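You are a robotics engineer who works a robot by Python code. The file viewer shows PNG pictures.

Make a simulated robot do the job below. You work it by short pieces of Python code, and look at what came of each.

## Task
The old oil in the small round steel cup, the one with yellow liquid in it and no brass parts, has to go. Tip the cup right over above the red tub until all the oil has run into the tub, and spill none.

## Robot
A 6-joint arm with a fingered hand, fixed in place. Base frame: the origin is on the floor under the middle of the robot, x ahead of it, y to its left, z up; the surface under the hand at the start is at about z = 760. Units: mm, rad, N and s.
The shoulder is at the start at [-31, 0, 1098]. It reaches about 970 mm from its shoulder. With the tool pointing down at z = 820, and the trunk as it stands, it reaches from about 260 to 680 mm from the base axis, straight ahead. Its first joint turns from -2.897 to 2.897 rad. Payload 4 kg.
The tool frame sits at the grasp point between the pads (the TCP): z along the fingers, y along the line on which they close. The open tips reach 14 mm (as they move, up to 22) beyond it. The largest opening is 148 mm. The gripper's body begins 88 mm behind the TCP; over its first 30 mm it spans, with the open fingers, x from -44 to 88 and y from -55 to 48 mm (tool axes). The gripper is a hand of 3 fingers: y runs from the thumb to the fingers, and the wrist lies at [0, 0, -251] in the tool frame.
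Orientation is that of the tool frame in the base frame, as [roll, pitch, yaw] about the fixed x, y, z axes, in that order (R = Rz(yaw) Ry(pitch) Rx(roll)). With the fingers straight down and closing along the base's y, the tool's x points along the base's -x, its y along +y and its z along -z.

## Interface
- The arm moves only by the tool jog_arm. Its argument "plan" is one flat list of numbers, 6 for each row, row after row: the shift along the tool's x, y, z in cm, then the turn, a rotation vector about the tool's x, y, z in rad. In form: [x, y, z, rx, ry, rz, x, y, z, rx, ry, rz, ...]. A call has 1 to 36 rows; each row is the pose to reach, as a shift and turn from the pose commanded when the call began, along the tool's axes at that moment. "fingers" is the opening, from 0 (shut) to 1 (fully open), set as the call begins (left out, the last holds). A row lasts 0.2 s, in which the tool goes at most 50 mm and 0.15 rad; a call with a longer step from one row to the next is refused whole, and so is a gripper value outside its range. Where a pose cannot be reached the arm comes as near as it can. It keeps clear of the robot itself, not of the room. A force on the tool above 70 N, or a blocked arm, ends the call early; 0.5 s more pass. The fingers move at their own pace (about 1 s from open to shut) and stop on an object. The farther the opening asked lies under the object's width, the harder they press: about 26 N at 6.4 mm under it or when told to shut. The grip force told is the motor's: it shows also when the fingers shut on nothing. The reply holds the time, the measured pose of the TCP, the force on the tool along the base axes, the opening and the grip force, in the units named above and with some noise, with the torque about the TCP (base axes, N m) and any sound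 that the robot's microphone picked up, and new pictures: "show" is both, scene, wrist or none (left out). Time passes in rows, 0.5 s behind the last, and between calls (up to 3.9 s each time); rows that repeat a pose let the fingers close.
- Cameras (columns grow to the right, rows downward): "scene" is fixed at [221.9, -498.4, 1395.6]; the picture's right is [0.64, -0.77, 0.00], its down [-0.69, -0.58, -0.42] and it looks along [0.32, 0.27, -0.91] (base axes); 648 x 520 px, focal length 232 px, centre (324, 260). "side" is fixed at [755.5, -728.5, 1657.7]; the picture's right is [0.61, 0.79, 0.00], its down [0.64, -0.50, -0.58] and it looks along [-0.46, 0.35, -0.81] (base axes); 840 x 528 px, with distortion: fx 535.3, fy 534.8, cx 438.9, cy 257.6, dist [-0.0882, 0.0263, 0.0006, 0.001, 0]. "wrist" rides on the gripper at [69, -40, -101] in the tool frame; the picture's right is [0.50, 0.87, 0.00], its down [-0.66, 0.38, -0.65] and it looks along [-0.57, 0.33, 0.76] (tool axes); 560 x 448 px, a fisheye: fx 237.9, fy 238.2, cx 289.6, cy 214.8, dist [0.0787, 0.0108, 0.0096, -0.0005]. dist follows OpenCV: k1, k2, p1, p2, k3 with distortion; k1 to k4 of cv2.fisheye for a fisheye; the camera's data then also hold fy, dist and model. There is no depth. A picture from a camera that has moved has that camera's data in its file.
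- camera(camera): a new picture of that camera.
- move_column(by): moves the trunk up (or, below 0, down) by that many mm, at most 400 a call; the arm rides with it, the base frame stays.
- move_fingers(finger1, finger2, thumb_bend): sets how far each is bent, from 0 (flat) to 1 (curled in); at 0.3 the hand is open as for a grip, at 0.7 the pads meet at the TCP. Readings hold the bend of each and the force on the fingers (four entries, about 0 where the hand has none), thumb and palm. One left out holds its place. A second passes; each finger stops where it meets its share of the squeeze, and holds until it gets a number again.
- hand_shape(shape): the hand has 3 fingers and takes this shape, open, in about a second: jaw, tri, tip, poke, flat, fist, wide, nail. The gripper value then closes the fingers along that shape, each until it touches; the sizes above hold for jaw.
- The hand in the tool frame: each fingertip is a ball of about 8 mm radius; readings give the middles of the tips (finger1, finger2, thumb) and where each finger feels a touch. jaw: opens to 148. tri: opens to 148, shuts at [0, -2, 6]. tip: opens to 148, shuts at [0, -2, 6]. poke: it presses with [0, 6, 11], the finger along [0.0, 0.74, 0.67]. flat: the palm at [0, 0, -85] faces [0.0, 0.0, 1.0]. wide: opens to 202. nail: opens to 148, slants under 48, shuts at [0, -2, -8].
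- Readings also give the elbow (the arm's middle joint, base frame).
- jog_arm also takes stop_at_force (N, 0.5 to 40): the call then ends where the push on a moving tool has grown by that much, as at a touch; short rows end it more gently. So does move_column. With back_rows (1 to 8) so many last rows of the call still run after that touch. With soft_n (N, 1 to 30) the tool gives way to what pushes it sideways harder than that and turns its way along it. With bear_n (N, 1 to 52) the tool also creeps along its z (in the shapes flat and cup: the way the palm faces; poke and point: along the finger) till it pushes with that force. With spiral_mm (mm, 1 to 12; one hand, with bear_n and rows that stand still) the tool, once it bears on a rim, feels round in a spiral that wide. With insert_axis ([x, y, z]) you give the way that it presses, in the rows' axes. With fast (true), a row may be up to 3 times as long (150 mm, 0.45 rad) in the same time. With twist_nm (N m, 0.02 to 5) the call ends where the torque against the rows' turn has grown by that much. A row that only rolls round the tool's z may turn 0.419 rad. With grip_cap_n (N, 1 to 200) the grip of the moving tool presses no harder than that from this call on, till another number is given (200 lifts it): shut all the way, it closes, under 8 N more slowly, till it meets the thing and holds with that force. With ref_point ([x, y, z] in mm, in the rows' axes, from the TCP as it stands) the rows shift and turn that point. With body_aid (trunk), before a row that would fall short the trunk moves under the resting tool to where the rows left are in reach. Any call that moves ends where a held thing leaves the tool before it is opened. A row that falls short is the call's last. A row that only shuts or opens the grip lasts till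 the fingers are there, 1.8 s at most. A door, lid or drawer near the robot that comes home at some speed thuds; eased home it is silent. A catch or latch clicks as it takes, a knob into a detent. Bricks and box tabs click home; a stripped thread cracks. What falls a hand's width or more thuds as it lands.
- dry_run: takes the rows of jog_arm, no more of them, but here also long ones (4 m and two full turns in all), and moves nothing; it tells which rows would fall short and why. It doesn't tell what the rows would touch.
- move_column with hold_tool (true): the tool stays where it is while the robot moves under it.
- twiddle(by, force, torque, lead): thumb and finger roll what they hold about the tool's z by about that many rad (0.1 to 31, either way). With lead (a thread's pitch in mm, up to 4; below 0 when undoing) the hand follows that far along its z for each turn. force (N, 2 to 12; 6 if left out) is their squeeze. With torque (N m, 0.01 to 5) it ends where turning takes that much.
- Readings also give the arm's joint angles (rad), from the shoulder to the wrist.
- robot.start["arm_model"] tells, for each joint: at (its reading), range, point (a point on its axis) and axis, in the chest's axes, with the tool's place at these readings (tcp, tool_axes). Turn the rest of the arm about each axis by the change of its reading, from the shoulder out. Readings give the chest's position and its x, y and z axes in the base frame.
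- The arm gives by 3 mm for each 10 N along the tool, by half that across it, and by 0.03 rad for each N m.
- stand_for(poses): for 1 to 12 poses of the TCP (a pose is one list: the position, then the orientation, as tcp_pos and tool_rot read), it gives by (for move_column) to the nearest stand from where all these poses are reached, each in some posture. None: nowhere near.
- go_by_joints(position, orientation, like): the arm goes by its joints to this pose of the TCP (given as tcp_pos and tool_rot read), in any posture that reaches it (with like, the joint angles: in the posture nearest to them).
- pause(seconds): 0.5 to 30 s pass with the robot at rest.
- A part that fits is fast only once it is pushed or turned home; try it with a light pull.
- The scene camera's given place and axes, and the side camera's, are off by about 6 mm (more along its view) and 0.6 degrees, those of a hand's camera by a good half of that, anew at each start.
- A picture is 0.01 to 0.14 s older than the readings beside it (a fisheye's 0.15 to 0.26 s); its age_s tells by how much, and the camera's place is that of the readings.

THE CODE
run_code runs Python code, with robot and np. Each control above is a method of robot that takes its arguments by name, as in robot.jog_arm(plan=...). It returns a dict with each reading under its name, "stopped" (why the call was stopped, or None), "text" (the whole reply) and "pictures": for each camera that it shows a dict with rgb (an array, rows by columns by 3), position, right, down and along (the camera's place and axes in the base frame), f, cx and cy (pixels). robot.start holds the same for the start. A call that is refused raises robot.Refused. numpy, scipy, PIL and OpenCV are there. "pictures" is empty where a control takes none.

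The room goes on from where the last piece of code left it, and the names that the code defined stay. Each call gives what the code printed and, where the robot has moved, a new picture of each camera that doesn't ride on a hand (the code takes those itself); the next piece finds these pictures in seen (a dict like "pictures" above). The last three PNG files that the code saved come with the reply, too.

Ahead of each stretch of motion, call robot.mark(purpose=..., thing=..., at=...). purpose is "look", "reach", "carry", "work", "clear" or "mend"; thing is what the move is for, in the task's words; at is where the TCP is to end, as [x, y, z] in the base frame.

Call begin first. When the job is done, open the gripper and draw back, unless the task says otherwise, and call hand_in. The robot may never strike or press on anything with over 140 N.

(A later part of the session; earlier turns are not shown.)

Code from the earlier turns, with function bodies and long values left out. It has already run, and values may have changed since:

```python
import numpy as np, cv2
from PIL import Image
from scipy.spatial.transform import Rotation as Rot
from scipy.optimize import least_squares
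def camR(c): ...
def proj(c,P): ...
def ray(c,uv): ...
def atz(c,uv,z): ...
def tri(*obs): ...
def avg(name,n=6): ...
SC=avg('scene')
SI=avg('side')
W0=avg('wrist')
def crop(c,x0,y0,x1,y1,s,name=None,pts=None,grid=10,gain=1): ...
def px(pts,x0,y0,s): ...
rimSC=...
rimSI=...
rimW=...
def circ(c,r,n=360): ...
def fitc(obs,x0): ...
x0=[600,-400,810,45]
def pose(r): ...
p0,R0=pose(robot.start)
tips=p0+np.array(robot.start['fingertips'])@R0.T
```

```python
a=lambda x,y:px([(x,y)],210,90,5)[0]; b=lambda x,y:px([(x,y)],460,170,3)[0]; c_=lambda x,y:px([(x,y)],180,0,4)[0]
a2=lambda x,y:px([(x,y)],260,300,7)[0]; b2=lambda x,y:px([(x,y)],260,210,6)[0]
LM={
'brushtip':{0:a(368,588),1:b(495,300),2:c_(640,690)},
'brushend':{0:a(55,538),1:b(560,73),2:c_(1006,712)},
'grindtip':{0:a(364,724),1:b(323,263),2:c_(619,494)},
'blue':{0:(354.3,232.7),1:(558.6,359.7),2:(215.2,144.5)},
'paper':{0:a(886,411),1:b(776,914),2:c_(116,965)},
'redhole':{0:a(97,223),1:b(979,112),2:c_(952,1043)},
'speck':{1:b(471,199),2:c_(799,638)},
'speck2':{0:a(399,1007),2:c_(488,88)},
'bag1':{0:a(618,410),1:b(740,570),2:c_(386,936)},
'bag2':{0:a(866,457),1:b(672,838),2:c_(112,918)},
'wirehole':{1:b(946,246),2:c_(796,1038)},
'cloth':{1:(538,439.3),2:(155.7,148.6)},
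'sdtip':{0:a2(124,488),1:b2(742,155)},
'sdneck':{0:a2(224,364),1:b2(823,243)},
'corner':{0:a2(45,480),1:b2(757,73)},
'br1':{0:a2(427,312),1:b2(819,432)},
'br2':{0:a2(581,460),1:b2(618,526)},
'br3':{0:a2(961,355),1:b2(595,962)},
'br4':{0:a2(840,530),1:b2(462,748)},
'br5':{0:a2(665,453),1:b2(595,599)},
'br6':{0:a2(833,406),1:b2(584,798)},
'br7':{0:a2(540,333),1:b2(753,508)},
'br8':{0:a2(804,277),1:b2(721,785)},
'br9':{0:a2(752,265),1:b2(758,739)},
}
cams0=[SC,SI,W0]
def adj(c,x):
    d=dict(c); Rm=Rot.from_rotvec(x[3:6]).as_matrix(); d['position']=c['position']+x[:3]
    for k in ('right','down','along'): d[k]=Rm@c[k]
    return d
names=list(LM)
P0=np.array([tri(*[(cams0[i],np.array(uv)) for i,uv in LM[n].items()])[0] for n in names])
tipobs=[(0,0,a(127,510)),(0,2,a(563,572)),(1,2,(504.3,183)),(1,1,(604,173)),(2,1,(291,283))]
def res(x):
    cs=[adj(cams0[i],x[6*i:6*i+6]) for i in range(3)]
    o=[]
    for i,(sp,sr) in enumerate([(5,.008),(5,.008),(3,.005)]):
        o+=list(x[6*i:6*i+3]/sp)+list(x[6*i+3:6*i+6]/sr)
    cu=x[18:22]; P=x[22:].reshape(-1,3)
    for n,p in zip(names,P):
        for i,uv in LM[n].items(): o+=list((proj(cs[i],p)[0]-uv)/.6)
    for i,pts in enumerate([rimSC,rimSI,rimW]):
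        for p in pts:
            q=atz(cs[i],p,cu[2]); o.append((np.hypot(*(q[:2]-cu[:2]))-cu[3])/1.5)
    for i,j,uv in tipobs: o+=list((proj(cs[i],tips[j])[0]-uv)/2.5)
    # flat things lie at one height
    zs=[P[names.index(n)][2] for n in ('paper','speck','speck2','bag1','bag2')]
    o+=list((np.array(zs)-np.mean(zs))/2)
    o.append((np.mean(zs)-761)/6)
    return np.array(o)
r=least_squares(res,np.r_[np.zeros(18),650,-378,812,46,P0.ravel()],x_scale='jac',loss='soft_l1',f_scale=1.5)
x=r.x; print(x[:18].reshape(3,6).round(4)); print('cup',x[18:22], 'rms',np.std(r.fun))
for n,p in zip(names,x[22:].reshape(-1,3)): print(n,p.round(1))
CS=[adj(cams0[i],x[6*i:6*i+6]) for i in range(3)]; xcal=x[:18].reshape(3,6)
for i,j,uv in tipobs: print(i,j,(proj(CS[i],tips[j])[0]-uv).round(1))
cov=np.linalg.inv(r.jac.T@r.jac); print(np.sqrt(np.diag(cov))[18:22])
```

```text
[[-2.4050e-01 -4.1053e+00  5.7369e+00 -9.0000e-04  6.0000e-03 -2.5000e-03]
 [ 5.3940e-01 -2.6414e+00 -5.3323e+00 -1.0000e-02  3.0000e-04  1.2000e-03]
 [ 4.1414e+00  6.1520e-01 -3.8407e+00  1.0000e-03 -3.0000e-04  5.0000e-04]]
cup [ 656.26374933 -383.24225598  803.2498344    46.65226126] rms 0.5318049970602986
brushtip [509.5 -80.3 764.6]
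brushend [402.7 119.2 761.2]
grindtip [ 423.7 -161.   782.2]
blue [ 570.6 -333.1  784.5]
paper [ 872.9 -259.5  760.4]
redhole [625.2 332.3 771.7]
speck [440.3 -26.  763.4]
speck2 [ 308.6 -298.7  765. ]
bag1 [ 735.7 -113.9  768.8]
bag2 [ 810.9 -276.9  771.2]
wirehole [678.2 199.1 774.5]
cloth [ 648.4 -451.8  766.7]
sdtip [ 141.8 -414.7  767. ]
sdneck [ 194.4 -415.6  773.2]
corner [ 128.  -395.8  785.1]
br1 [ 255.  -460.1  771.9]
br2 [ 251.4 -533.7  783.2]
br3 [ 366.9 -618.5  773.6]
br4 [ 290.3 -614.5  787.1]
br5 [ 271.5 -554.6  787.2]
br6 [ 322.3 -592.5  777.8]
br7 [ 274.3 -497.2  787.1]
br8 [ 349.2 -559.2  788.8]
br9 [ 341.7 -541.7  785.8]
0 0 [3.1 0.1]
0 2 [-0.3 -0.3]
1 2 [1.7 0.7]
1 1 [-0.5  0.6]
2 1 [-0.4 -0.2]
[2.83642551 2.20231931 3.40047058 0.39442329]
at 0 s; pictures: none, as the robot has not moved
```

```python
SCc,SIc,W0c=CS
for n,u,v in [('c1',a2(612,465),b2(592,492)),('c2',a2(430,718),b2(430,292)),('c3',a2(752,1044),b2(90,500)),('c4',a2(922,752),b2(245,720))]:
    print(n,tri((SCc,u),(SIc,v)))
print('floor',tri((SCc,a2(468,708)),(SIc,b2(443,392))),tri((SCc,a2(722,955)),(SIc,b2(160,570))))
# oil line
oilSI=px([(255,600),(280,540),(350,473),(440,455),(520,465),(610,505),(670,580),(697,660),(690,740)],525,350,10)
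oilW=px([(292,370),(287,420),(310,500),(360,562),(450,612),(545,627),(610,600)],140,125,11)
oilSC=px([(335,370),(390,322),(450,312),(510,325),(570,365),(605,430)],345,190,12)
print('oil',fitc([(SCc,oilSC),(SIc,oilSI),(W0c,oilW)],[656,-383,780,42]))
# bowl
bSI=px([(378,480),(395,420),(470,335),(570,308),(680,340),(750,420),(768,490),(740,590),(660,660),(570,675),(480,650),(400,570)],250,220,3)
bSC=px([(466,520),(490,440),(600,385),(680,395),(790,520),(800,570),(770,650),(650,700),(560,680),(490,610)],250,150,4)
print('bowl',fitc([(SCc,bSC),(SIc,bSI)],[500,-500,830,100]))
crop(SC,330,0,648,380,3,'a.png',grid=20,gain=1.2)
crop(SI,300,0,620,400,3,'b.png',grid=20,gain=1.2)
crop(W0,0,0,240,240,5,'c.png',grid=20,gain=1.2)
```

```text
c1 (array([ 255.1, -540.8,  815.7]), [array([0., 0.]), array([-0.,  0.])])
c2 (array([ 162.2, -541.4,  818.6]), [array([0.2, 0.4]), array([ 0.4, -0. ])])
c3 (array([ 159.7, -665.4,  812.2]), [array([-0., -0.]), array([-0.1,  0. ])])
c4 (array([ 253.1, -664.6,  807.2]), [array([-0.2, -0.3]), array([-0.4,  0. ])])
floor (array([ 168.9, -550.6,  776.7]), [array([-0.1, -0.3]), array([-0.4,  0.1])]) (array([ 167.7, -656.5,  770.7]), [array([-0., -0.]), array([-0.1,  0. ])])
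oil (array([ 656.6, -383.3,  774.8,   38. ]), np.float64(0.76))
bowl (array([ 496.9, -536.9,  858.8,  102. ]), np.float64(1.44))
at 0 s; pictures: a.png, b.png, c.png
```

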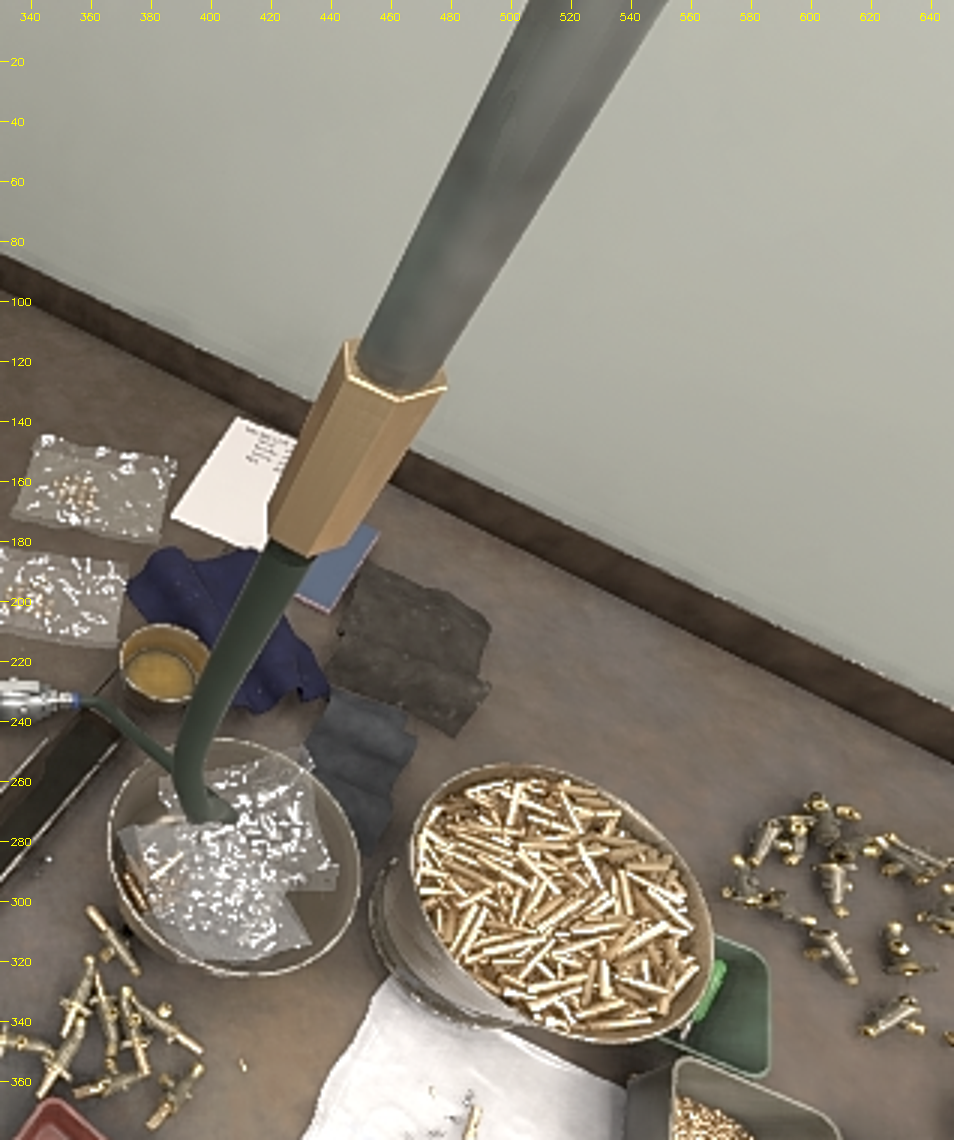

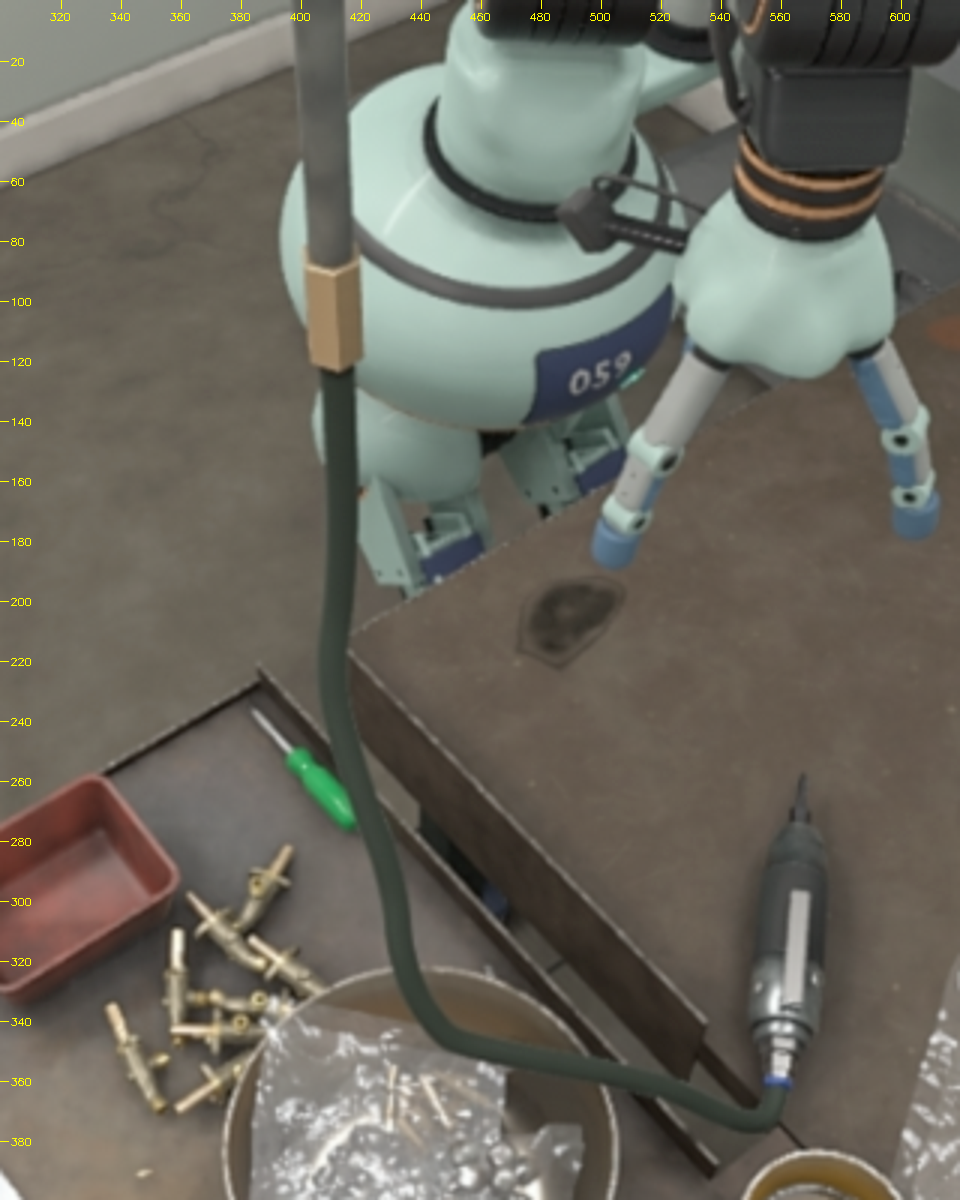

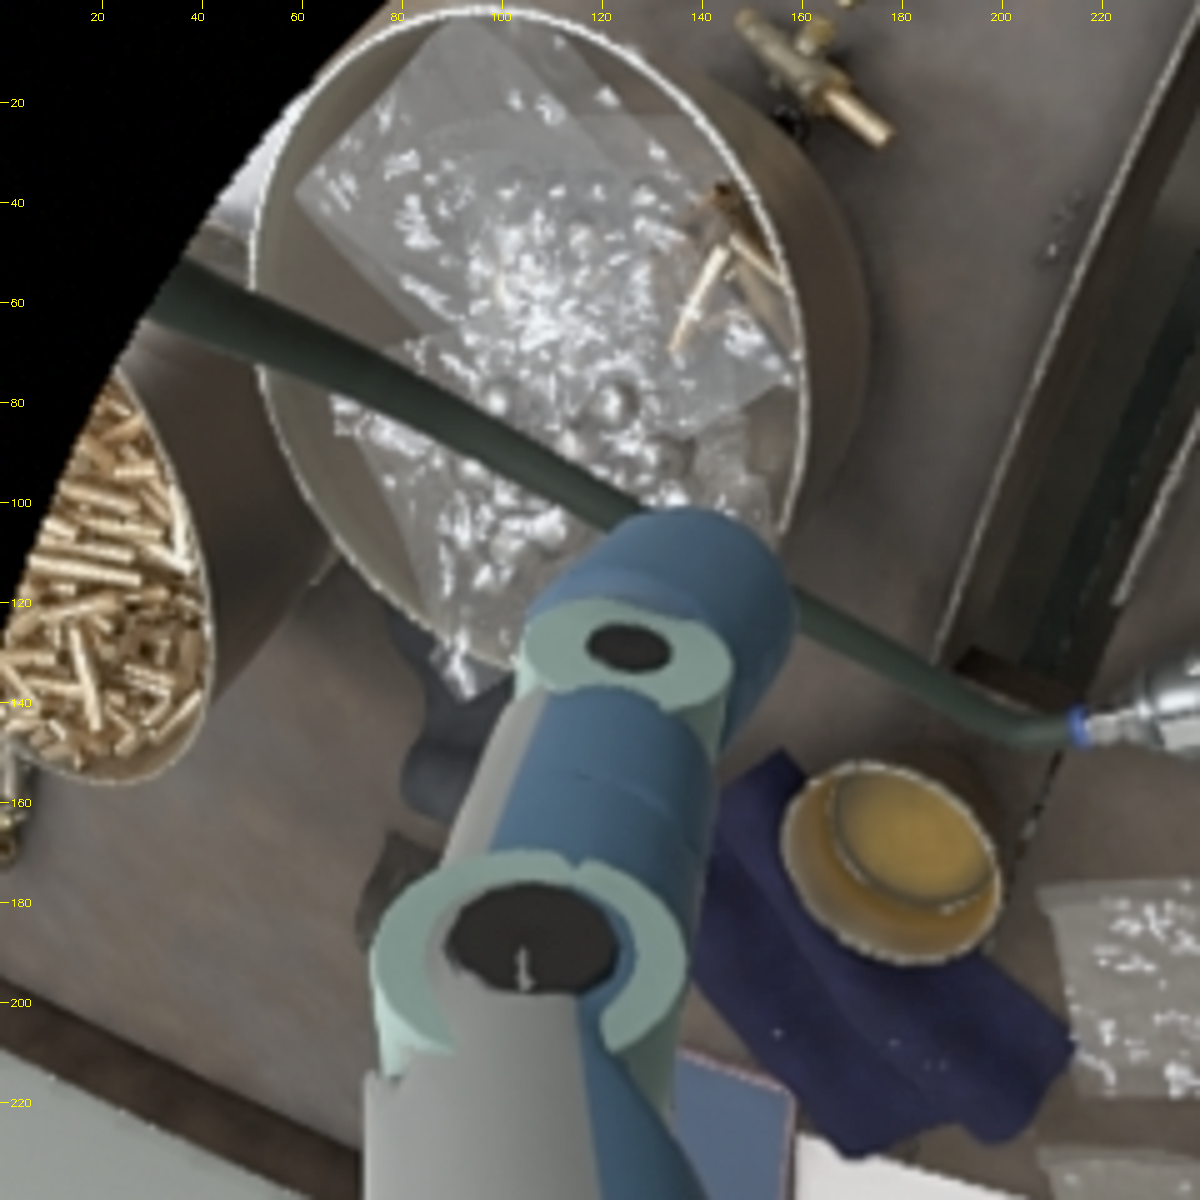

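```python
hSC=px([(595,0),(500,185),(402,372),(290,548),(255,610),(215,685),(192,745),(188,780),(200,812),(218,815),(222,805),(175,770),(140,737),(105,707),(80,700)],330,0,3)
hSI=px([(320,0),(327,130),(331,258),(338,370),(342,450),(341,550),(334,650),(340,720),(365,810),(390,890),(408,975),(440,1035),(500,1055),(600,1075),(680,1095),(745,1120),(772,1110),(779,1083)],300,0,3)
hW=px([(170,285),(300,350),(450,425),(600,505),(810,610),(900,665),(1000,727),(1075,726)],0,0,5)
def dens(p,n=30): return np.vstack([np.linspace(p[i],p[i+1],n,endpoint=False) for i in range(len(p)-1)]+[p[-1:]])
dSC=dens(hSC); rSC=np.array([ray(SCc,p) for p in dSC]); dW=dens(hW); rW=np.array([ray(W0c,p) for p in dW])
def match(c1,uv,c2,rs):
    d=ray(c1,uv); n=np.cross(d,c2['position']-c1['position']); n/=np.linalg.norm(n)
    e=rs@n; idx=np.where(e[:-1]*e[1:]<=0)[0]; out=[]
    for i in idx:
        A=np.c_[d,-rs[i]]; t=np.linalg.lstsq(A,c2['position']-c1['position'],rcond=None)[0]; out.append((c1['position']+t[0]*d).round())
    return out
for p in hSI: print(p.round(),match(SIc,p,SCc,rSC),'|',match(SIc,p,W0c,rW))
print(tri((SCc,hSC[2]),(SIc,hSI[2])),tri((SCc,hSC[3]),(SIc,hSI[3])))
```

```text
[406.  -0.] [] | []
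[408.  43.] [] | []
[410.  86.] [array([ 380., -482., 1315.])] | []
[412. 123.] [array([ 377., -480., 1263.])] | []
[414. 150.] [array([ 376., -479., 1222.]), array([ 346., -460., 1188.])] | []
[413. 183.] [array([ 375., -482., 1167.]), array([ 363., -475., 1153.])] | []
[411. 216.] [array([ 379., -492., 1115.]), array([ 381., -494., 1117.])] | []
[413. 240.] [array([ 391., -499., 1082.]), array([ 396., -503., 1090.])] | []
[421. 270.] [array([ 413., -504., 1041.]), array([ 418., -507., 1050.])] | []
[430. 296.] [array([ 435., -507., 1002.]), array([ 438., -509., 1007.])] | [array([ 438., -509., 1007.])]
[436. 324.] [] | [array([ 461., -517.,  967.])]
[446. 344.] [] | [array([ 482., -514.,  931.])]
[466. 351.] [array([ 497., -487.,  898.]), array([ 500., -489.,  905.])] | [array([ 500., -489.,  905.])]
[500. 358.] [array([ 542., -459.,  914.]), array([ 528., -441.,  864.])] | [array([ 528., -441.,  864.])]
[526. 364.] [array([ 583., -449.,  948.]), array([ 553., -401.,  829.])] | [array([ 553., -401.,  828.])]
[548. 373.] [array([ 616., -443.,  970.]), array([ 579., -367.,  791.])] | [array([ 579., -368.,  793.])]
[557. 370.] [array([ 625., -442.,  998.]), array([ 581., -345.,  778.])] | [array([ 581., -344.,  776.])]
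[559. 360.] [array([ 623., -443., 1024.])] | []
(array([ 375.8, -480.6, 1310.6]), [array([-1.3, -2.4]), array([-1.2,  1. ])]) (array([ 374.9, -479. , 1260.7]), [array([-0.4, -0.6]), array([-0.4,  0.3])])
at 0 s; pictures: none, as the robot has not moved
```

```python
def Rdown(yaw): return Rot.from_euler('z',yaw).as_matrix()@np.diag([-1,1,-1.])
def eul(R): return list(map(float,Rot.from_matrix(R).as_euler('xyz')))
cup=np.array([656.3,-383.2,803.3])
az=np.arctan2(-383,687); out=np.array([np.cos(az),np.sin(az),0]); 
for lean in (0,5,10,15,20,25):
    R=Rot.from_rotvec(np.cross([0,0,1],-out)*np.radians(lean)).as_matrix()@Rdown(0)
    try:
        r=robot.stand_for(poses=[[656.3,-383.2,785]+eul(R)])
        print(lean,R[:,2].round(2),r['text'])
    except Exception as e: print(lean,e)
def rows(poses,p,R):
    o=[]
    for P,Q in poses: o+=list(R.T@(np.array(P)-p)/10)+list(Rot.from_matrix(R.T@Q).as_rotvec())
    return [float(v) for v in o]
r=robot.dry_run(plan=rows([((656,-383,900),R0),((656,-383,785),R0)],p0,R0)); print(r)
```

```text
0 [ 0.  0. -1.] by: None
5 [ 0.08 -0.04 -1.  ] by: None
10 [ 0.15 -0.08 -0.98] by: None
15 [ 0.23 -0.13 -0.97] by: None
20 [ 0.3  -0.17 -0.94] by: None
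25 [ 0.37 -0.21 -0.91] by: 0.0
{'stopped': None, 'text': 'would fall short: row 1, 2 (row 1: the arm is stretched; short by 82.0 mm and 0.0 rad; no clear posture reaches the last pose from here; it does with the tool turned by [-0.367, -0.367, 0.0] rad about the base axes; with body_aid the robot looks for a place from which the rows are in reach)\nfingertips at the last pose, as now bent (base frame): [[586.0, -341.0, 779.0], [728.0, -341.0, 779.0], [657.0, -464.0, 779.0]]', 'would fall short': 'row 1, 2 (row 1: the arm is stretched; short by 82.0 mm and 0.0 rad; no clear posture reaches the last pose from here; it does with the tool turned by [-0.367, -0.367, 0.0] rad about the base axes; with body_aid the robot looks for a place from which the rows are in reach)', 'fingertips at the last pose, as now bent (base frame)': [[586.0, -341.0, 779.0], [728.0, -341.0, 779.0], [657.0, -464.0, 779.0]], 'pictures': {}}
at 0 s; pictures: scene, side
```

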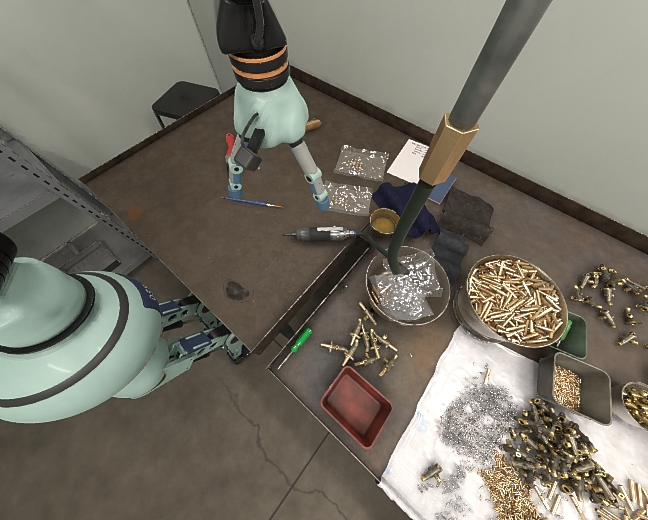

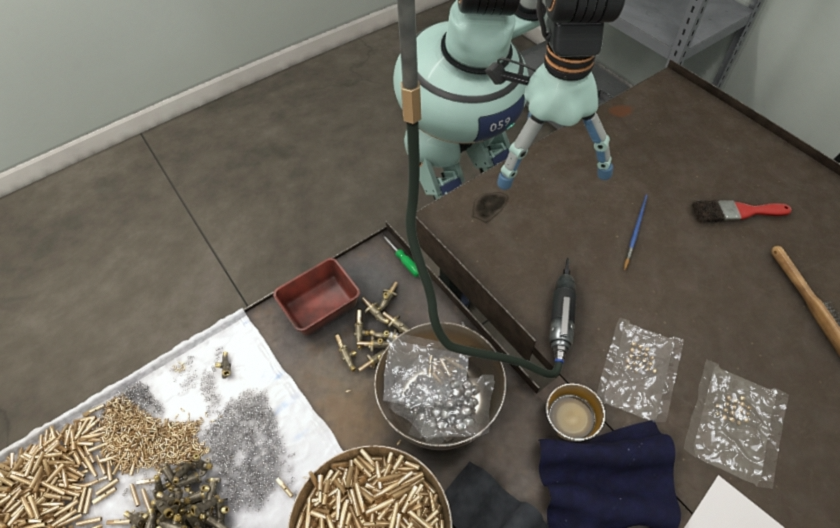

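```python
def Rg(lean,azl=az,spin=0):
    o=np.array([np.cos(azl),np.sin(azl),0]); 
    y=o*np.cos(lean)+np.array([0,0,1])*np.sin(lean); z=o*np.sin(lean)-np.array([0,0,1])*np.cos(lean)
    return np.c_[np.cross(y,z),y,z]@Rot.from_euler('z',spin).as_matrix()
for lean in (14,16,17,18,19,20,21,22,24):
    R=Rg(np.radians(lean)); P=cup-15*out; P[2]=798
    r=robot.dry_run(plan=rows([(P+[-40,20,120],R),(P,R)],p0,R0))
    s=robot.stand_for(poses=[list(map(float,P))+eul(R)])
    print(lean,s['text'],'|',r['text'].split('\n')[0][:260])
# reach versus height
for z in (500,600,700,800,900,1000):
    lo,hi=500,900
    for i in range(8):
        m=(lo+hi)/2; P=np.array([-31,0,z])+m*out
        s=robot.stand_for(poses=[list(map(float,P))+eul(Rg(0))])
        if 'None' in s['text']: hi=m
        else: lo=m; by=s['text']
    print(z,lo,by)
```

```text
14 by: None | every row is in reach
16 by: None | every row is in reach
17 by: None | every row is in reach
18 by: None | every row is in reach
19 by: None | every row is in reach
20 by: None | every row is in reach
21 by: 0.0 | every row is in reach
22 by: 0.0 | every row is in reach
24 by: 0.0 | every row is in reach
500 681.25 by: -200.0
600 693.75 by: -200.0
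700 693.75 by: -200.0
800 685.9375 by: 0.0
900 685.9375 by: 0.0
1000 670.3125 by: 0.0
at 0 s; pictures: scene, side
```

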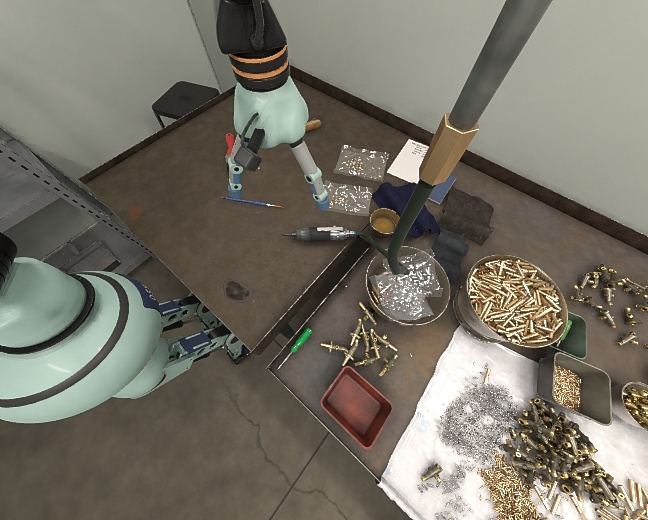

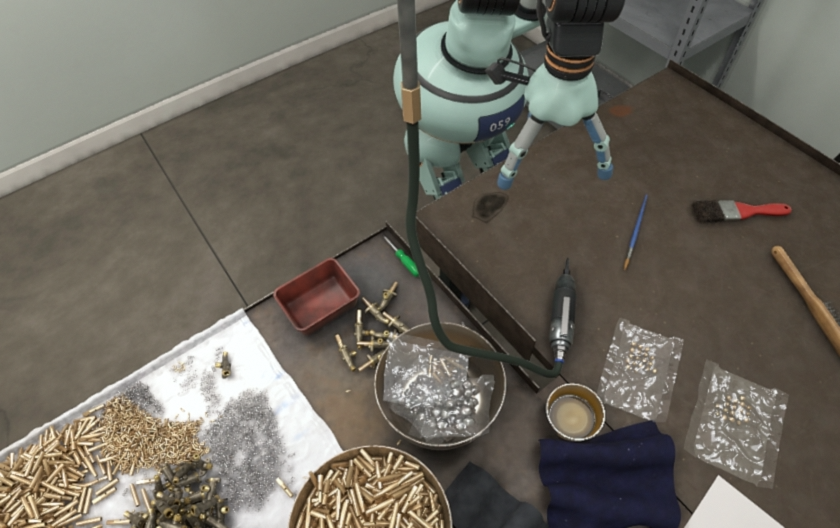

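```python
for lean in (8,10,12,14):
    R=Rg(np.radians(lean)); P=cup-6*out; P[2]=797
    r=robot.dry_run(plan=rows([(P+[-40,20,120],R),(P,R)],p0,R0))
    print(lean,r['text'].split('\n')[0][:150])
AM=robot.start['arm_model']; q0=np.array(AM['at']); rng=np.array(AM['range'])
chest_p=np.array(robot.start['chest position']); chest_R=np.array(robot.start['chest axes']).T
def fk(q,cp=None,cR=None):
    cp=chest_p if cp is None else cp; cR=chest_R if cR is None else cR
    R=np.eye(3); t=np.zeros(3); pts=[]
    for i in range(7):
        pt=np.array(AM['point'][i]); ax=np.array(AM['axis'][i]); pts.append(cp+cR@(R@pt+t))
        if np.linalg.norm(ax)<.5: continue
        Ri=Rot.from_rotvec(ax/np.linalg.norm(ax)*(q[i]-q0[i])).as_matrix()
        t=t+R@(pt-Ri@pt); R=R@Ri
    return cp+cR@(R@np.array(AM['tcp'])+t), cR@R@np.array(AM['tool_axes']).T, np.array(pts)
print(fk(q0))
def ik(P,R,qi,cp=None,cR=None):
    idx=[0,1,3,4,5,6]
    def f(v):
        q=np.zeros(7);q[idx]=v;p,Q,_=fk(q,cp,cR)
        return np.r_[p-P,200*Rot.from_matrix(Q@R.T).as_rotvec(),.02*(v-qi[idx])]
    r=least_squares(f,qi[idx]); q=np.zeros(7);q[idx]=r.x; return q,np.linalg.norm(r.fun[:6])
# finger joints, from the pictures
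s3=lambda x,y:px([(x,y)],470,20,6)[0]; w5=lambda x,y:px([(x,y)],0,0,5)[0]; w2=lambda x,y:px([(x,y)],0,0,2)[0]
for n,obs in {'thumb j2 (-x face)':[(SCc,a(493,442)),(W0c,w5(532,938))],'thumb j3':[(SCc,a(533,539)),(W0c,w5(628,648))],
  'f1 j2':[(SCc,a(133,396)),(W0c,w2(973,381))],'f1 j3':[(SCc,a(130,484)),(W0c,w2(923,262))]}.items():
    P,e=tri(*obs); print(n,(R0.T@(P-p0)).round(1),e)
for n,uv,xx in [('j2',s3(317,802),-12),('j3',s3(257,926),-10)]:
    d=R0.T@ray(SIc,uv); o=R0.T@(SIc['position']-p0); print(n,o+d*(xx-o[0])/d[0])
```

```text
8 would fall short: row 2 (row 2: the arm is stretched; short by 64.0 mm and 0.0 rad; no clear posture reaches the last pose from here; it does with the
10 would fall short: row 2 (row 2: the arm is stretched; short by 43.0 mm and 0.0 rad; no clear posture reaches the last pose from here; it does with the
12 would fall short: row 2 (row 2: the arm is stretched; short by 22.0 mm and 0.0 rad; the last pose is in reach with the trunk moved by 50.0 mm; with bo
14 would fall short: row 2 (row 2: the arm is stretched; short by 3.0 mm and 0.0 rad; another posture of the arm reaches the last pose; with body_aid the
(array([ 403.18688, -262.79158, 1105.04721]), array([[-9.9996784e-01,  2.8339000e-04,  4.9398000e-04],
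       [ 2.9760000e-04,  9.9999998e-01, -1.3092000e-04],
       [-4.9400000e-04, -1.1421000e-04, -9.9996786e-01]]), array([[-5.67717500e+01, -6.00000000e-03,  9.32187000e+02],
       [-3.09600000e+01, -6.00000000e-03,  1.09767700e+03],
       [ 7.12223000e+00, -1.45103000e+01,  1.20235225e+03],
       [ 1.24881130e+02, -6.91264600e+01,  1.43314657e+03],
       [ 2.22148200e+02, -1.34045700e+02,  1.43264815e+03],
       [ 4.03121850e+02, -2.62783840e+02,  1.35573848e+03],
       [ 4.03128530e+02, -2.62786000e+02,  1.28570460e+03]]))
thumb j2 (-x face) [ 11.3 -67.1 -48.3] [array([-0.,  0.]), array([-0.,  0.])]
thumb j3 [ 10.3 -79.7 -16.2] [array([ 0.1, -0.1]), array([ 0.2, -0.6])]
f1 j2 [ 64.5  23.4 -49.7] [array([-0.2, -0.4]), array([-0.7, -1.8])]
f1 j3 [ 74.1  31.4 -16.2] [array([-0.2, -0.1]), array([-0.6, -0.4])]
j2 [-12.         -72.30747246 -55.58015964]
j3 [-10.         -83.53379337 -22.45450316]
at 0 s; pictures: scene, side
```

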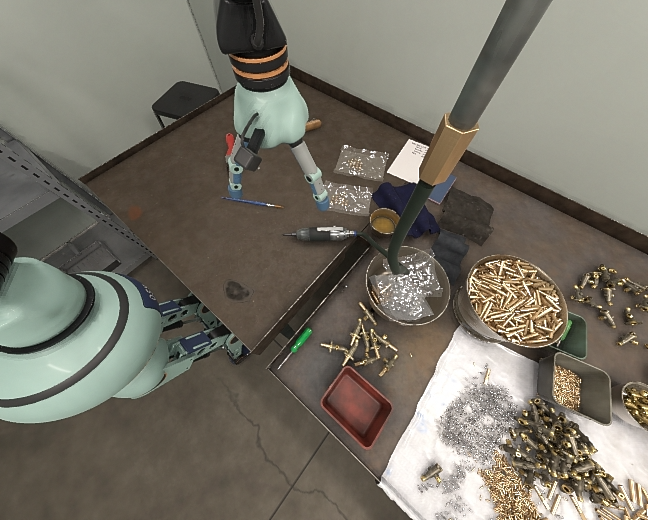

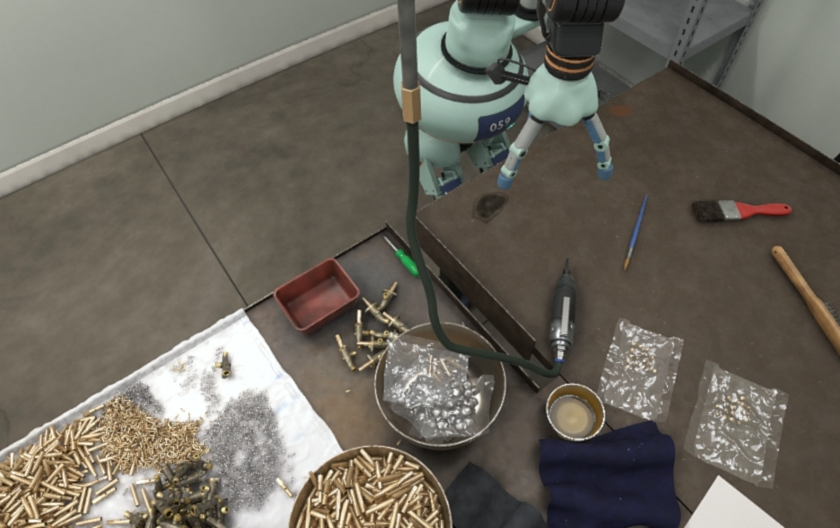

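```python
from scipy.interpolate import CubicSpline, PchipInterpolator
hose=np.array([(377,-481,1700),(377,-481,1260),(376,-479,1222),(375,-482,1167),(380,-493,1116),(393,-501,1085),(415,-505,1045),(437,-508,1005),(461,-517,967),(482,-514,931),(500,-489,905),(528,-441,864),(553,-401,828),(579,-367,792),(581,-345,778),(571,-333,784),(424,-161,782)],float)
hoseD=dens(hose,20)
def body(P,R,q,rt=(57,57,57)):
    _,_,J=fk(q); S=[]
    for t in np.linspace(0,1,12): S.append((*(J[3]*(1-t)+J[5]*t),55,0))
    for z in np.linspace(-251,-130,6): S.append((*(P+R@[0,0,z]),60 if z<-200 else 50,1))
    S.append((*(P+R@[0,0,-110]),52,2)); S.append((*(P+R@[74,-43,-108]),25,3))
    for ang,r in zip((30,150,-90),rt):
        e=np.array([np.cos(np.radians(ang)),np.sin(np.radians(ang)),0])
        for rr,z in [(r,13),(r+2,2),(r+3,-9),(r+1,-25),((r+52)/2+2,-43),((r+80)/3,-65)]: S.append((*(P+R@(e*rr+[0,0,z])),11,4))
    return np.array(S)
def clear(S):
    d=np.linalg.norm(S[:,None,:3]-hoseD[None],axis=2).min(1)-S[:,3]-9
    return [int(d[S[:,4]==k].min()) for k in range(5)]
lean=np.radians(18); azg=np.radians(-47)
def Rz(a): return Rot.from_euler('z',a).as_matrix()
def cupR(psi,th): return Rz(psi)@Rot.from_euler('y',th).as_matrix()
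for spin in (0,np.radians(-120)):
  Rgr=Rg(lean,azg,spin); Pg=cup+Rz(azg)@[-6,0,-6]
  q=q0.copy()
  for s in np.linspace(0,1,8):
      R=Rot.from_rotvec(s*Rot.from_matrix(Rgr@R0.T).as_rotvec()).as_matrix()@R0; P=p0+s*(Pg-p0); q,e=ik(P,R,q)
  print('spin',spin,'grasp',q.round(2),round(e,1),clear(body(Pg,Rgr,q)), 'cam',(Pg+Rgr@[69,-40,-101]).round())
  C0=cupR(azg,0); tR=C0.T@Rgr; tP=C0.T@(Pg-cup); qg=q.copy()
  for psiP in (-180,-200):
    q=qg.copy()
    for c,ps in [((640,-365,880),-47),((520,-290,910),-55),((350,-280,910),-75),((230,-380,910),-110),((200,-500,905),-150),((215,-600,895),psiP)]:
        C=cupR(np.radians(ps),0); P=np.array(c)+C@tP; R=C@tR; q,e=ik(P,R,q); print('  ',c,q.round(2),round(e,1),clear(body(P,R,q)))
    for th in (20,40,60,80,100,120,135,150):
        C=cupR(np.radians(psiP),np.radians(th)); L=np.array([207,-603,870]); c=L-C@[47,0,0]; P=c+C@tP; R=C@tR; q,e=ik(P,R,q)
        print('  ',psiP,th,q.round(2),round(e,1),clear(body(P,R,q)),'wrist',fk(q)[2][5].round(),'elbow',fk(q)[2][3].round())
```

```text
spin 0 grasp [ 0.47  1.23  0.    0.6  -0.05  0.88  0.39] 0.0 [156, 69, 53, 111, 13] cam [ 655. -281.  881.]
   (640, -365, 880) [ 0.47  0.99  0.    0.87 -0.06  0.85  0.4 ] 0.0 [191, 129, 112, 172, 48]
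   (520, -290, 910) [ 0.42  0.58  0.    1.62 -0.19  0.54  0.7 ] 0.0 [214, 185, 164, 188, 71]
   (350, -280, 910) [ 0.52  0.32  0.    2.14 -0.43  0.36  1.19] 0.0 [223, 211, 193, 179, 123]
   (230, -380, 910) [ 0.82  0.36  0.    2.12 -0.39  0.45  1.46] 0.0 [152, 146, 168, 168, 176]
   (200, -500, 905) [ 1.    0.64  0.    1.62 -0.25  0.83  1.79] 0.0 [44, 39, 118, 89, 167]
   (215, -600, 895) [ 1.08  1.04  0.    0.87 -0.15  1.31  2.1 ] 0.0 [56, 65, 130, 183, 170]
   -180 20 [1.15 0.97 0.   1.02 0.2  1.09 1.91] 0.0 [96, 100, 132, 180, 152] wrist [ 250. -603. 1133.] elbow [ 131. -300. 1256.]
   -180 40 [1.28 0.88 0.   1.23 0.64 0.97 1.51] 0.0 [175, 164, 164, 202, 159] wrist [ 158. -603. 1132.] elbow [  90. -300. 1289.]
   -180 60 [1.41 0.9  0.   1.34 1.07 1.06 1.09] 0.0 [247, 213, 204, 235, 166] wrist [  71. -603. 1099.] elbow [  52. -313. 1290.]
   -180 80 [1.5  1.01 0.   1.37 1.38 1.29 0.81] 0.0 [302, 261, 246, 277, 179] wrist [ 1.000e+00 -6.030e+02  1.039e+03] elbow [  17. -336. 1261.]
   -180 100 [1.56 1.18 0.   1.3  1.59 1.57 0.66] 0.0 [334, 304, 286, 321, 203] wrist [ -45. -603.  958.] elbow [  -9. -360. 1205.]
   -180 120 [1.56 1.39 0.   1.15 1.79 1.86 0.64] 0.0 [348, 340, 319, 361, 234] wrist [ -60. -603.  867.] elbow [ -22. -375. 1127.]
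   -180 135 [1.52 1.57 0.   0.96 2.   2.05 0.7 ] 0.0 [356, 358, 336, 386, 247] wrist [ -50. -603.  798.] elbow [ -20. -374. 1058.]
   -180 150 [1.46 1.78 0.   0.68 2.28 2.16 0.86] 0.0 [371, 367, 346, 405, 253] wrist [ -22. -603.  734.] elbow [ -11. -357.  979.]
   (640, -365, 880) [ 0.47  0.99  0.    0.87 -0.06  0.85  0.4 ] 0.0 [191, 129, 112, 172, 48]
   (520, -290, 910) [ 0.42  0.58  0.    1.62 -0.19  0.54  0.7 ] 0.0 [214, 185, 164, 188, 71]
   (350, -280, 910) [ 0.52  0.32  0.    2.14 -0.43  0.36  1.19] 0.0 [223, 211, 193, 179, 123]
   (230, -380, 910) [ 0.82  0.36  0.    2.12 -0.39  0.45  1.46] 0.0 [152, 146, 168, 168, 176]
   (200, -500, 905) [ 1.    0.64  0.    1.62 -0.25  0.83  1.79] 0.0 [44, 39, 118, 89, 167]
   (215, -600, 895) [ 1.1   1.15  0.    0.63 -0.08  1.51  2.39] 0.0 [72, 92, 139, 218, 186]
   -200 20 [1.16 1.01 0.   0.92 0.19 1.12 2.26] 0.0 [104, 112, 143, 219, 177] wrist [ 248. -618. 1133.] elbow [ 128. -309. 1241.]
   -200 40 [1.27 0.84 0.   1.31 0.64 0.8  1.82] 0.0 [168, 158, 165, 227, 180] wrist [ 161. -586. 1132.] elbow [  93. -290. 1302.]
   -200 60 [1.38 0.8  0.   1.55 1.29 0.78 1.16] 0.0 [236, 204, 197, 249, 185] wrist [  79. -556. 1099.] elbow [  61. -289. 1321.]
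   -200 80 [1.47 0.87 0.   1.68 1.73 1.05 0.68] 0.0 [292, 246, 234, 282, 191] wrist [  13. -532. 1039.] elbow [  32. -308. 1304.]
   -200 100 [1.53 1.03 0.   1.69 1.93 1.42 0.45] 0.0 [324, 287, 271, 319, 206] wrist [ -29. -517.  958.] elbow [   9. -340. 1255.]
   -200 120 [1.53 1.24 0.   1.58 2.07 1.78 0.36] 0.0 [329, 322, 303, 355, 227] wrist [ -43. -512.  867.] elbow [-1.00e+00 -3.66e+02  1.18e+03]
   -200 135 [1.49 1.41 0.   1.42 2.2  2.03 0.37] 0.0 [326, 341, 321, 380, 232] wrist [ -34. -515.  798.] elbow [   3. -374. 1114.]
   -200 150 [1.42 1.59 0.   1.19 2.4  2.22 0.46] 0.0 [326, 351, 332, 400, 238] wrist [  -8. -525.  734.] elbow [  17. -369. 1044.]
spin -2.0943951023931953 grasp [ 0.47  1.23  0.    0.6  -0.05  0.88 -1.7 ] 0.0 [156, 69, 53, 26, 13] cam [ 555. -375.  881.]
   (640, -365, 880) [ 0.47  0.99  0.    0.87 -0.06  0.85 -1.69] 0.0 [191, 129, 112, 96, 48]
   (520, -290, 910) [ 0.42  0.58  0.    1.62 -0.19  0.54 -1.39] 0.0 [214, 185, 164, 190, 71]
   (350, -280, 910) [ 0.52  0.32  0.    2.14 -0.43  0.36 -0.9 ] 0.0 [223, 211, 193, 241, 123]
   (230, -380, 910) [ 0.82  0.36  0.    2.12 -0.39  0.45 -0.64] 0.0 [152, 146, 168, 278, 176]
   (200, -500, 905) [ 1.    0.64  0.    1.62 -0.25  0.83 -0.3 ] 0.0 [44, 39, 118, 181, 167]
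   (215, -600, 895) [ 1.08  1.04  0.    0.87 -0.15  1.31  0.01] 0.0 [56, 65, 130, 104, 170]
   -180 20 [ 1.15  0.97  0.    1.02  0.2   1.09 -0.18] 0.0 [96, 100, 132, 96, 152] wrist [ 250. -603. 1133.] elbow [ 131. -300. 1256.]
   -180 40 [ 1.28  0.88  0.    1.23  0.64  0.97 -0.59] 0.0 [175, 164, 164, 126, 159] wrist [ 158. -603. 1132.] elbow [  90. -300. 1289.]
   -180 60 [ 1.41  0.9   0.    1.34  1.07  1.06 -1.  ] 0.0 [247, 213, 204, 172, 166] wrist [  71. -603. 1099.] elbow [  52. -313. 1290.]
   -180 80 [ 1.5   1.01  0.    1.37  1.38  1.29 -1.29] 0.0 [302, 261, 246, 224, 179] wrist [ 1.000e+00 -6.030e+02  1.039e+03] elbow [  17. -336. 1261.]
   -180 100 [ 1.56  1.18  0.    1.3   1.59  1.57 -1.43] 0.0 [334, 304, 286, 275, 203] wrist [ -45. -603.  958.] elbow [  -9. -360. 1204.]
   -180 120 [ 1.56  1.39  0.    1.15  1.79  1.86 -1.46] 0.0 [348, 340, 319, 320, 234] wrist [ -60. -603.  867.] elbow [ -22. -375. 1127.]
   -180 135 [ 1.52  1.57  0.    0.96  2.    2.05 -1.39] 0.0 [357, 358, 336, 349, 247] wrist [ -50. -603.  798.] elbow [ -20. -374. 1058.]
   -180 150 [ 1.46  1.78  0.    0.68  2.28  2.16 -1.23] 0.0 [371, 367, 346, 370, 253] wrist [ -22. -603.  734.] elbow [ -11. -357.  979.]
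   (640, -365, 880) [ 0.47  0.99  0.    0.87 -0.06  0.85 -1.69] 0.0 [191, 129, 112, 96, 48]
   (520, -290, 910) [ 0.42  0.58  0.    1.62 -0.19  0.54 -1.39] 0.0 [214, 185, 164, 190, 71]
   (350, -280, 910) [ 0.52  0.32  0.    2.14 -0.43  0.36 -0.9 ] 0.0 [223, 211, 193, 241, 123]
   (230, -380, 910) [ 0.82  0.36  0.    2.12 -0.39  0.45 -0.64] 0.0 [152, 146, 168, 278, 176]
   (200, -500, 905) [ 1.    0.64  0.    1.62 -0.25  0.83 -0.3 ] 0.0 [44, 39, 118, 181, 167]
   (215, -600, 895) [ 1.1   1.15  0.    0.63 -0.08  1.51  0.29] 0.0 [72, 92, 139, 96, 186]
   -200 20 [1.16 1.01 0.   0.92 0.19 1.12 0.16] 0.0 [104, 112, 143, 91, 177] wrist [ 247. -618. 1133.] elbow [ 128. -309. 1241.]
   -200 40 [ 1.27  0.84  0.    1.31  0.64  0.8  -0.27] 0.0 [168, 158, 165, 112, 180] wrist [ 161. -586. 1132.] elbow [  93. -290. 1302.]
   -200 60 [ 1.38  0.8   0.    1.55  1.29  0.78 -0.94] 0.0 [236, 204, 197, 148, 185] wrist [  79. -556. 1099.] elbow [  61. -289. 1321.]
   -200 80 [ 1.47  0.87  0.    1.68  1.73  1.05 -1.41] 0.0 [293, 246, 234, 196, 191] wrist [  13. -532. 1039.] elbow [  32. -308. 1304.]
   -200 100 [ 1.53  1.03  0.    1.69  1.93  1.42 -1.64] 0.0 [324, 287, 271, 244, 206] wrist [ -29. -517.  958.] elbow [   9. -340. 1255.]
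   -200 120 [ 1.53  1.24  0.    1.58  2.07  1.78 -1.74] 0.0 [329, 322, 303, 289, 227] wrist [ -43. -512.  867.] elbow [-1.00e+00 -3.66e+02  1.18e+03]
   -200 135 [ 1.49  1.41  0.    1.42  2.2   2.02 -1.72] 0.0 [326, 341, 321, 318, 232] wrist [ -34. -515.  798.] elbow [   3. -374. 1114.]
   -200 150 [ 1.42  1.59  0.    1.19  2.4   2.22 -1.63] 0.0 [326, 351, 332, 340, 238] wrist [  -8. -525.  734.] elbow [  17. -369. 1044.]
at 0 s; pictures: none, as the robot has not moved
```

```python
cmdP,cmdR=p0.copy(),R0.copy(); qnow=np.array(robot.start['joint angles'])
def ease(n,a=.25):
    t=np.linspace(0,1,2001); v=np.minimum(1,np.minimum(t,1-t)/a); v=v*v*(3-2*v); s=np.cumsum(v); s=(s-s[0])/(s[-1]-s[0])
    return np.interp(np.arange(1,n+1)/n,t,s)
def line(P1,R1,n,a=.25):
    rv=Rot.from_matrix(R1@cmdR.T).as_rotvec()
    return [(cmdP+s*(np.array(P1)-cmdP),Rot.from_rotvec(s*rv).as_matrix()@cmdR) for s in ease(n,a)]
def check(poses,rt=(60,60,60),q=None,start=None,verbose=False):
    q=qnow.copy() if q is None else q; cl=[];qs=[];pp,RR=(cmdP,cmdR) if start is None else start;st=[]
    for P,R in poses:
        q,e=ik(P,R,q); qs.append(q); cl.append(clear(body(P,R,q,rt))+[e]); st.append((np.linalg.norm(P-pp),Rot.from_matrix(R@RR.T).magnitude())); pp,RR=P,R
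        if verbose: print(P.round(),q.round(2),cl[-1][:5])
    qs=np.array(qs);cl=np.array(cl)
    print('n',len(poses),'max step',np.max(st,0).round(3),'clear',cl[:,:5].min(0),'ikerr',cl[:,5].max().round(2),'\n qmin',qs.min(0).round(2),'qmax',qs.max(0).round(2),'dq',np.abs(np.diff(qs,axis=0)).max(0).round(2))
    return q
def go(poses,**kw):
    global cmdP,cmdR,qnow,last
    r=robot.jog_arm(plan=rows(poses,cmdP,cmdR),**kw); last=r
    print(r['text']); qnow=np.array(r['joint angles'])
    if r['stopped'] is None: cmdP,cmdR=poses[-1][0].copy(),poses[-1][1].copy()
    else: cmdP,cmdR=pose(r)
    p,R=pose(r); print('err',(p-cmdP).round(1),Rot.from_matrix(R@cmdR.T).as_rotvec().round(4))
    return r
Rgr=Rg(np.radians(18),np.radians(-45)); Pg=cup+Rz(np.radians(-45))@[-6,0,-6]
Ppre=Pg-110*Rgr[:,2]
path=line(Ppre,Rgr,22,.2); check(path,(82,82,82))
d=robot.dry_run(plan=rows(path,cmdP,cmdR)); print(d['text'])
if 'every row' in d['text']:
    robot.mark(purpose='reach',thing='small round steel cup with the old oil',at=[float(v) for v in Pg])
    r=go(path,fingers=0.78)
    W1=avg('wrist'); Image.fromarray(W1['rgb']).resize((1120,896),Image.BICUBIC).save('w.png')
```

```text
n 22 max step [18.018  0.134] clear [135. 130. 133. 144.  63.] ikerr 0.0 
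 qmin [ 0.47  0.24  0.    0.94 -0.04  0.81 -2.18] qmax [0.6  0.92 0.   1.54 0.19 1.24 0.35] dq [0.01 0.05 0.   0.07 0.04 0.04 0.17]
every row is in reach
fingertips at the last pose, as now bent (base frame): [[708.0, -333.0, 909.0], [607.0, -433.0, 909.0], [575.0, -300.0, 871.0]]
t: 4.8
tcp_pos: [627.8, -353.0, 901.0]
tool_rot: [2.83, -0.001, 0.785]
force: [-0.2, 0.8, -0.1]
wrist_torque: [-0.01, 0.01, 0.0]
grip_width: 114.4
gripper_force: 0.1
shape: jaw
bend: [0.39, 0.39, 0.39]
finger forces: [0.0, 0.0, 0.0, 0.0, 0.0, 0.0]
fingertips: [[57.0, 33.5, 6.3], [-56.6, 32.8, 6.0], [-0.4, -65.6, 5.3]]
joint angles: [0.469, 0.915, 0.0, 0.949, -0.042, 0.843, 0.356]
elbow: [279.7, -143.9, 1247.5]
joints allow a turn about the tool's z of: [2.618, -3.316]
trunk travel left (down, up): [-250.0, 67.0]
chest position: [-60.7, -0.0, 1102.3]
chest axes: [[0.9881, 0.0, -0.1541], [0.0, 1.0, 0.0], [0.1541, 0.0, 0.9881]]
err [-0.2  1.9 -0.9] [ 0.0025  0.0011 -0.0004]
at 5 s; pictures: scene, side, w.png
```

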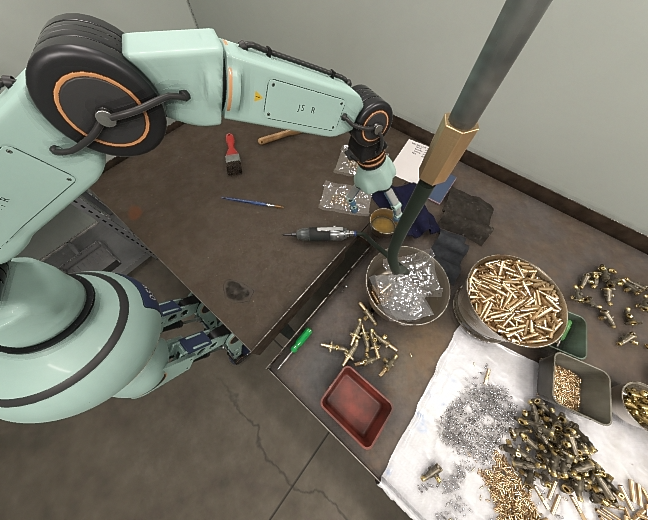

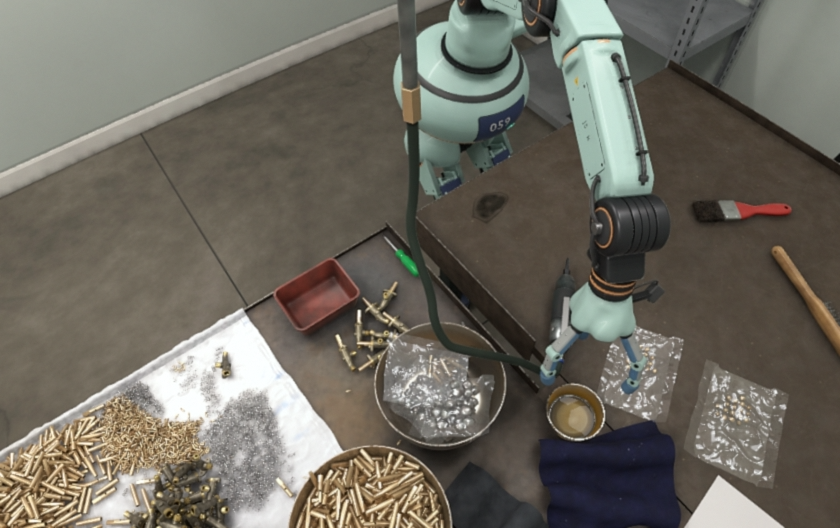

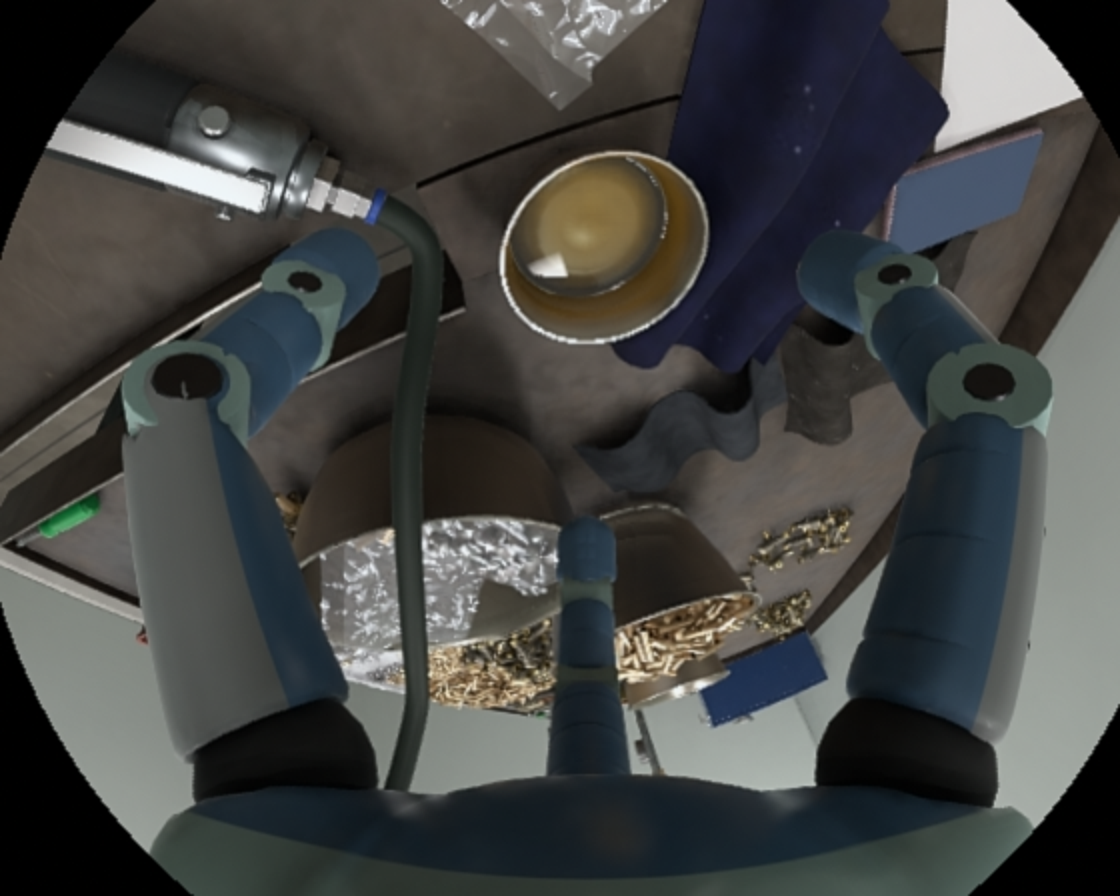

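```python
r1=last; p1,R1=pose(r1)
print({k:v for k,v in W1.items() if k!='rgb'})
from scipy.ndimage import map_coordinates
def rimpts(c,cen,rad,n=48,w=6):
    g=c['rgb'].astype(float).min(2); P=proj(c,circ(cen,rad,n)); m=P.mean(0); o=[]
    for p in P:
        d=(p-m)/np.linalg.norm(p-m); t=np.linspace(-w,w,121); v=map_coordinates(g,[p[1]+t*d[1],p[0]+t*d[0]],order=3); i=v.argmax()
        if 5<i<115 and v[i]>np.median(v)+30: o.append(p+t[i]*d)
    return np.array(o)
rimW1=rimpts(W1,cup,46.6,w=8); print(len(rimW1), fitc([(W1,rimW1)],[656,-383,803,46.6]))
im=crop(W1,170,20,400,200,5,None,grid=20,gain=1.5,pts=[(circ(cup,46.6,60),(0,255,0))])
for u,v in rimW1: cv2.circle(im,(int((u-170+.5)*5),int((v-20+.5)*5)),2,(255,0,0),-1)
Image.fromarray(im).save('a.png')
SI1=avg('side'); SC1=avg('scene')
tips1=p1+np.array(r1['fingertips'])@R1.T
crop(adj(SI1,xcal[1]),510,280,690,460,6,'b.png',grid=20,gain=1.3,pts=[(tips1,(255,0,0))])
crop(adj(W1,np.zeros(6)),60,60,540,360,2,'c.png',grid=20,gain=1.5,pts=[(tips1,(255,0,0))])
```

```text
{'position': array([ 628.8, -257.2,  985. ]), 'right': array([ 0.9359, -0.2299,  0.2667]), 'down': array([-0.3518, -0.5762,  0.7377]), 'along': array([-0.0159, -0.7843, -0.6202]), 'f': 237.9, 'cx': 289.6, 'cy': 214.8, 'fy': 238.2, 'dist': array([ 0.0787,  0.0108,  0.0096, -0.0005]), 'model': 'fisheye', 'age_s': 0.175}
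29 (array([ 628.8, -257.2,  985. ,    0. ]), np.float64(0.0))
at 5 s; pictures: a.png, b.png, c.png
```

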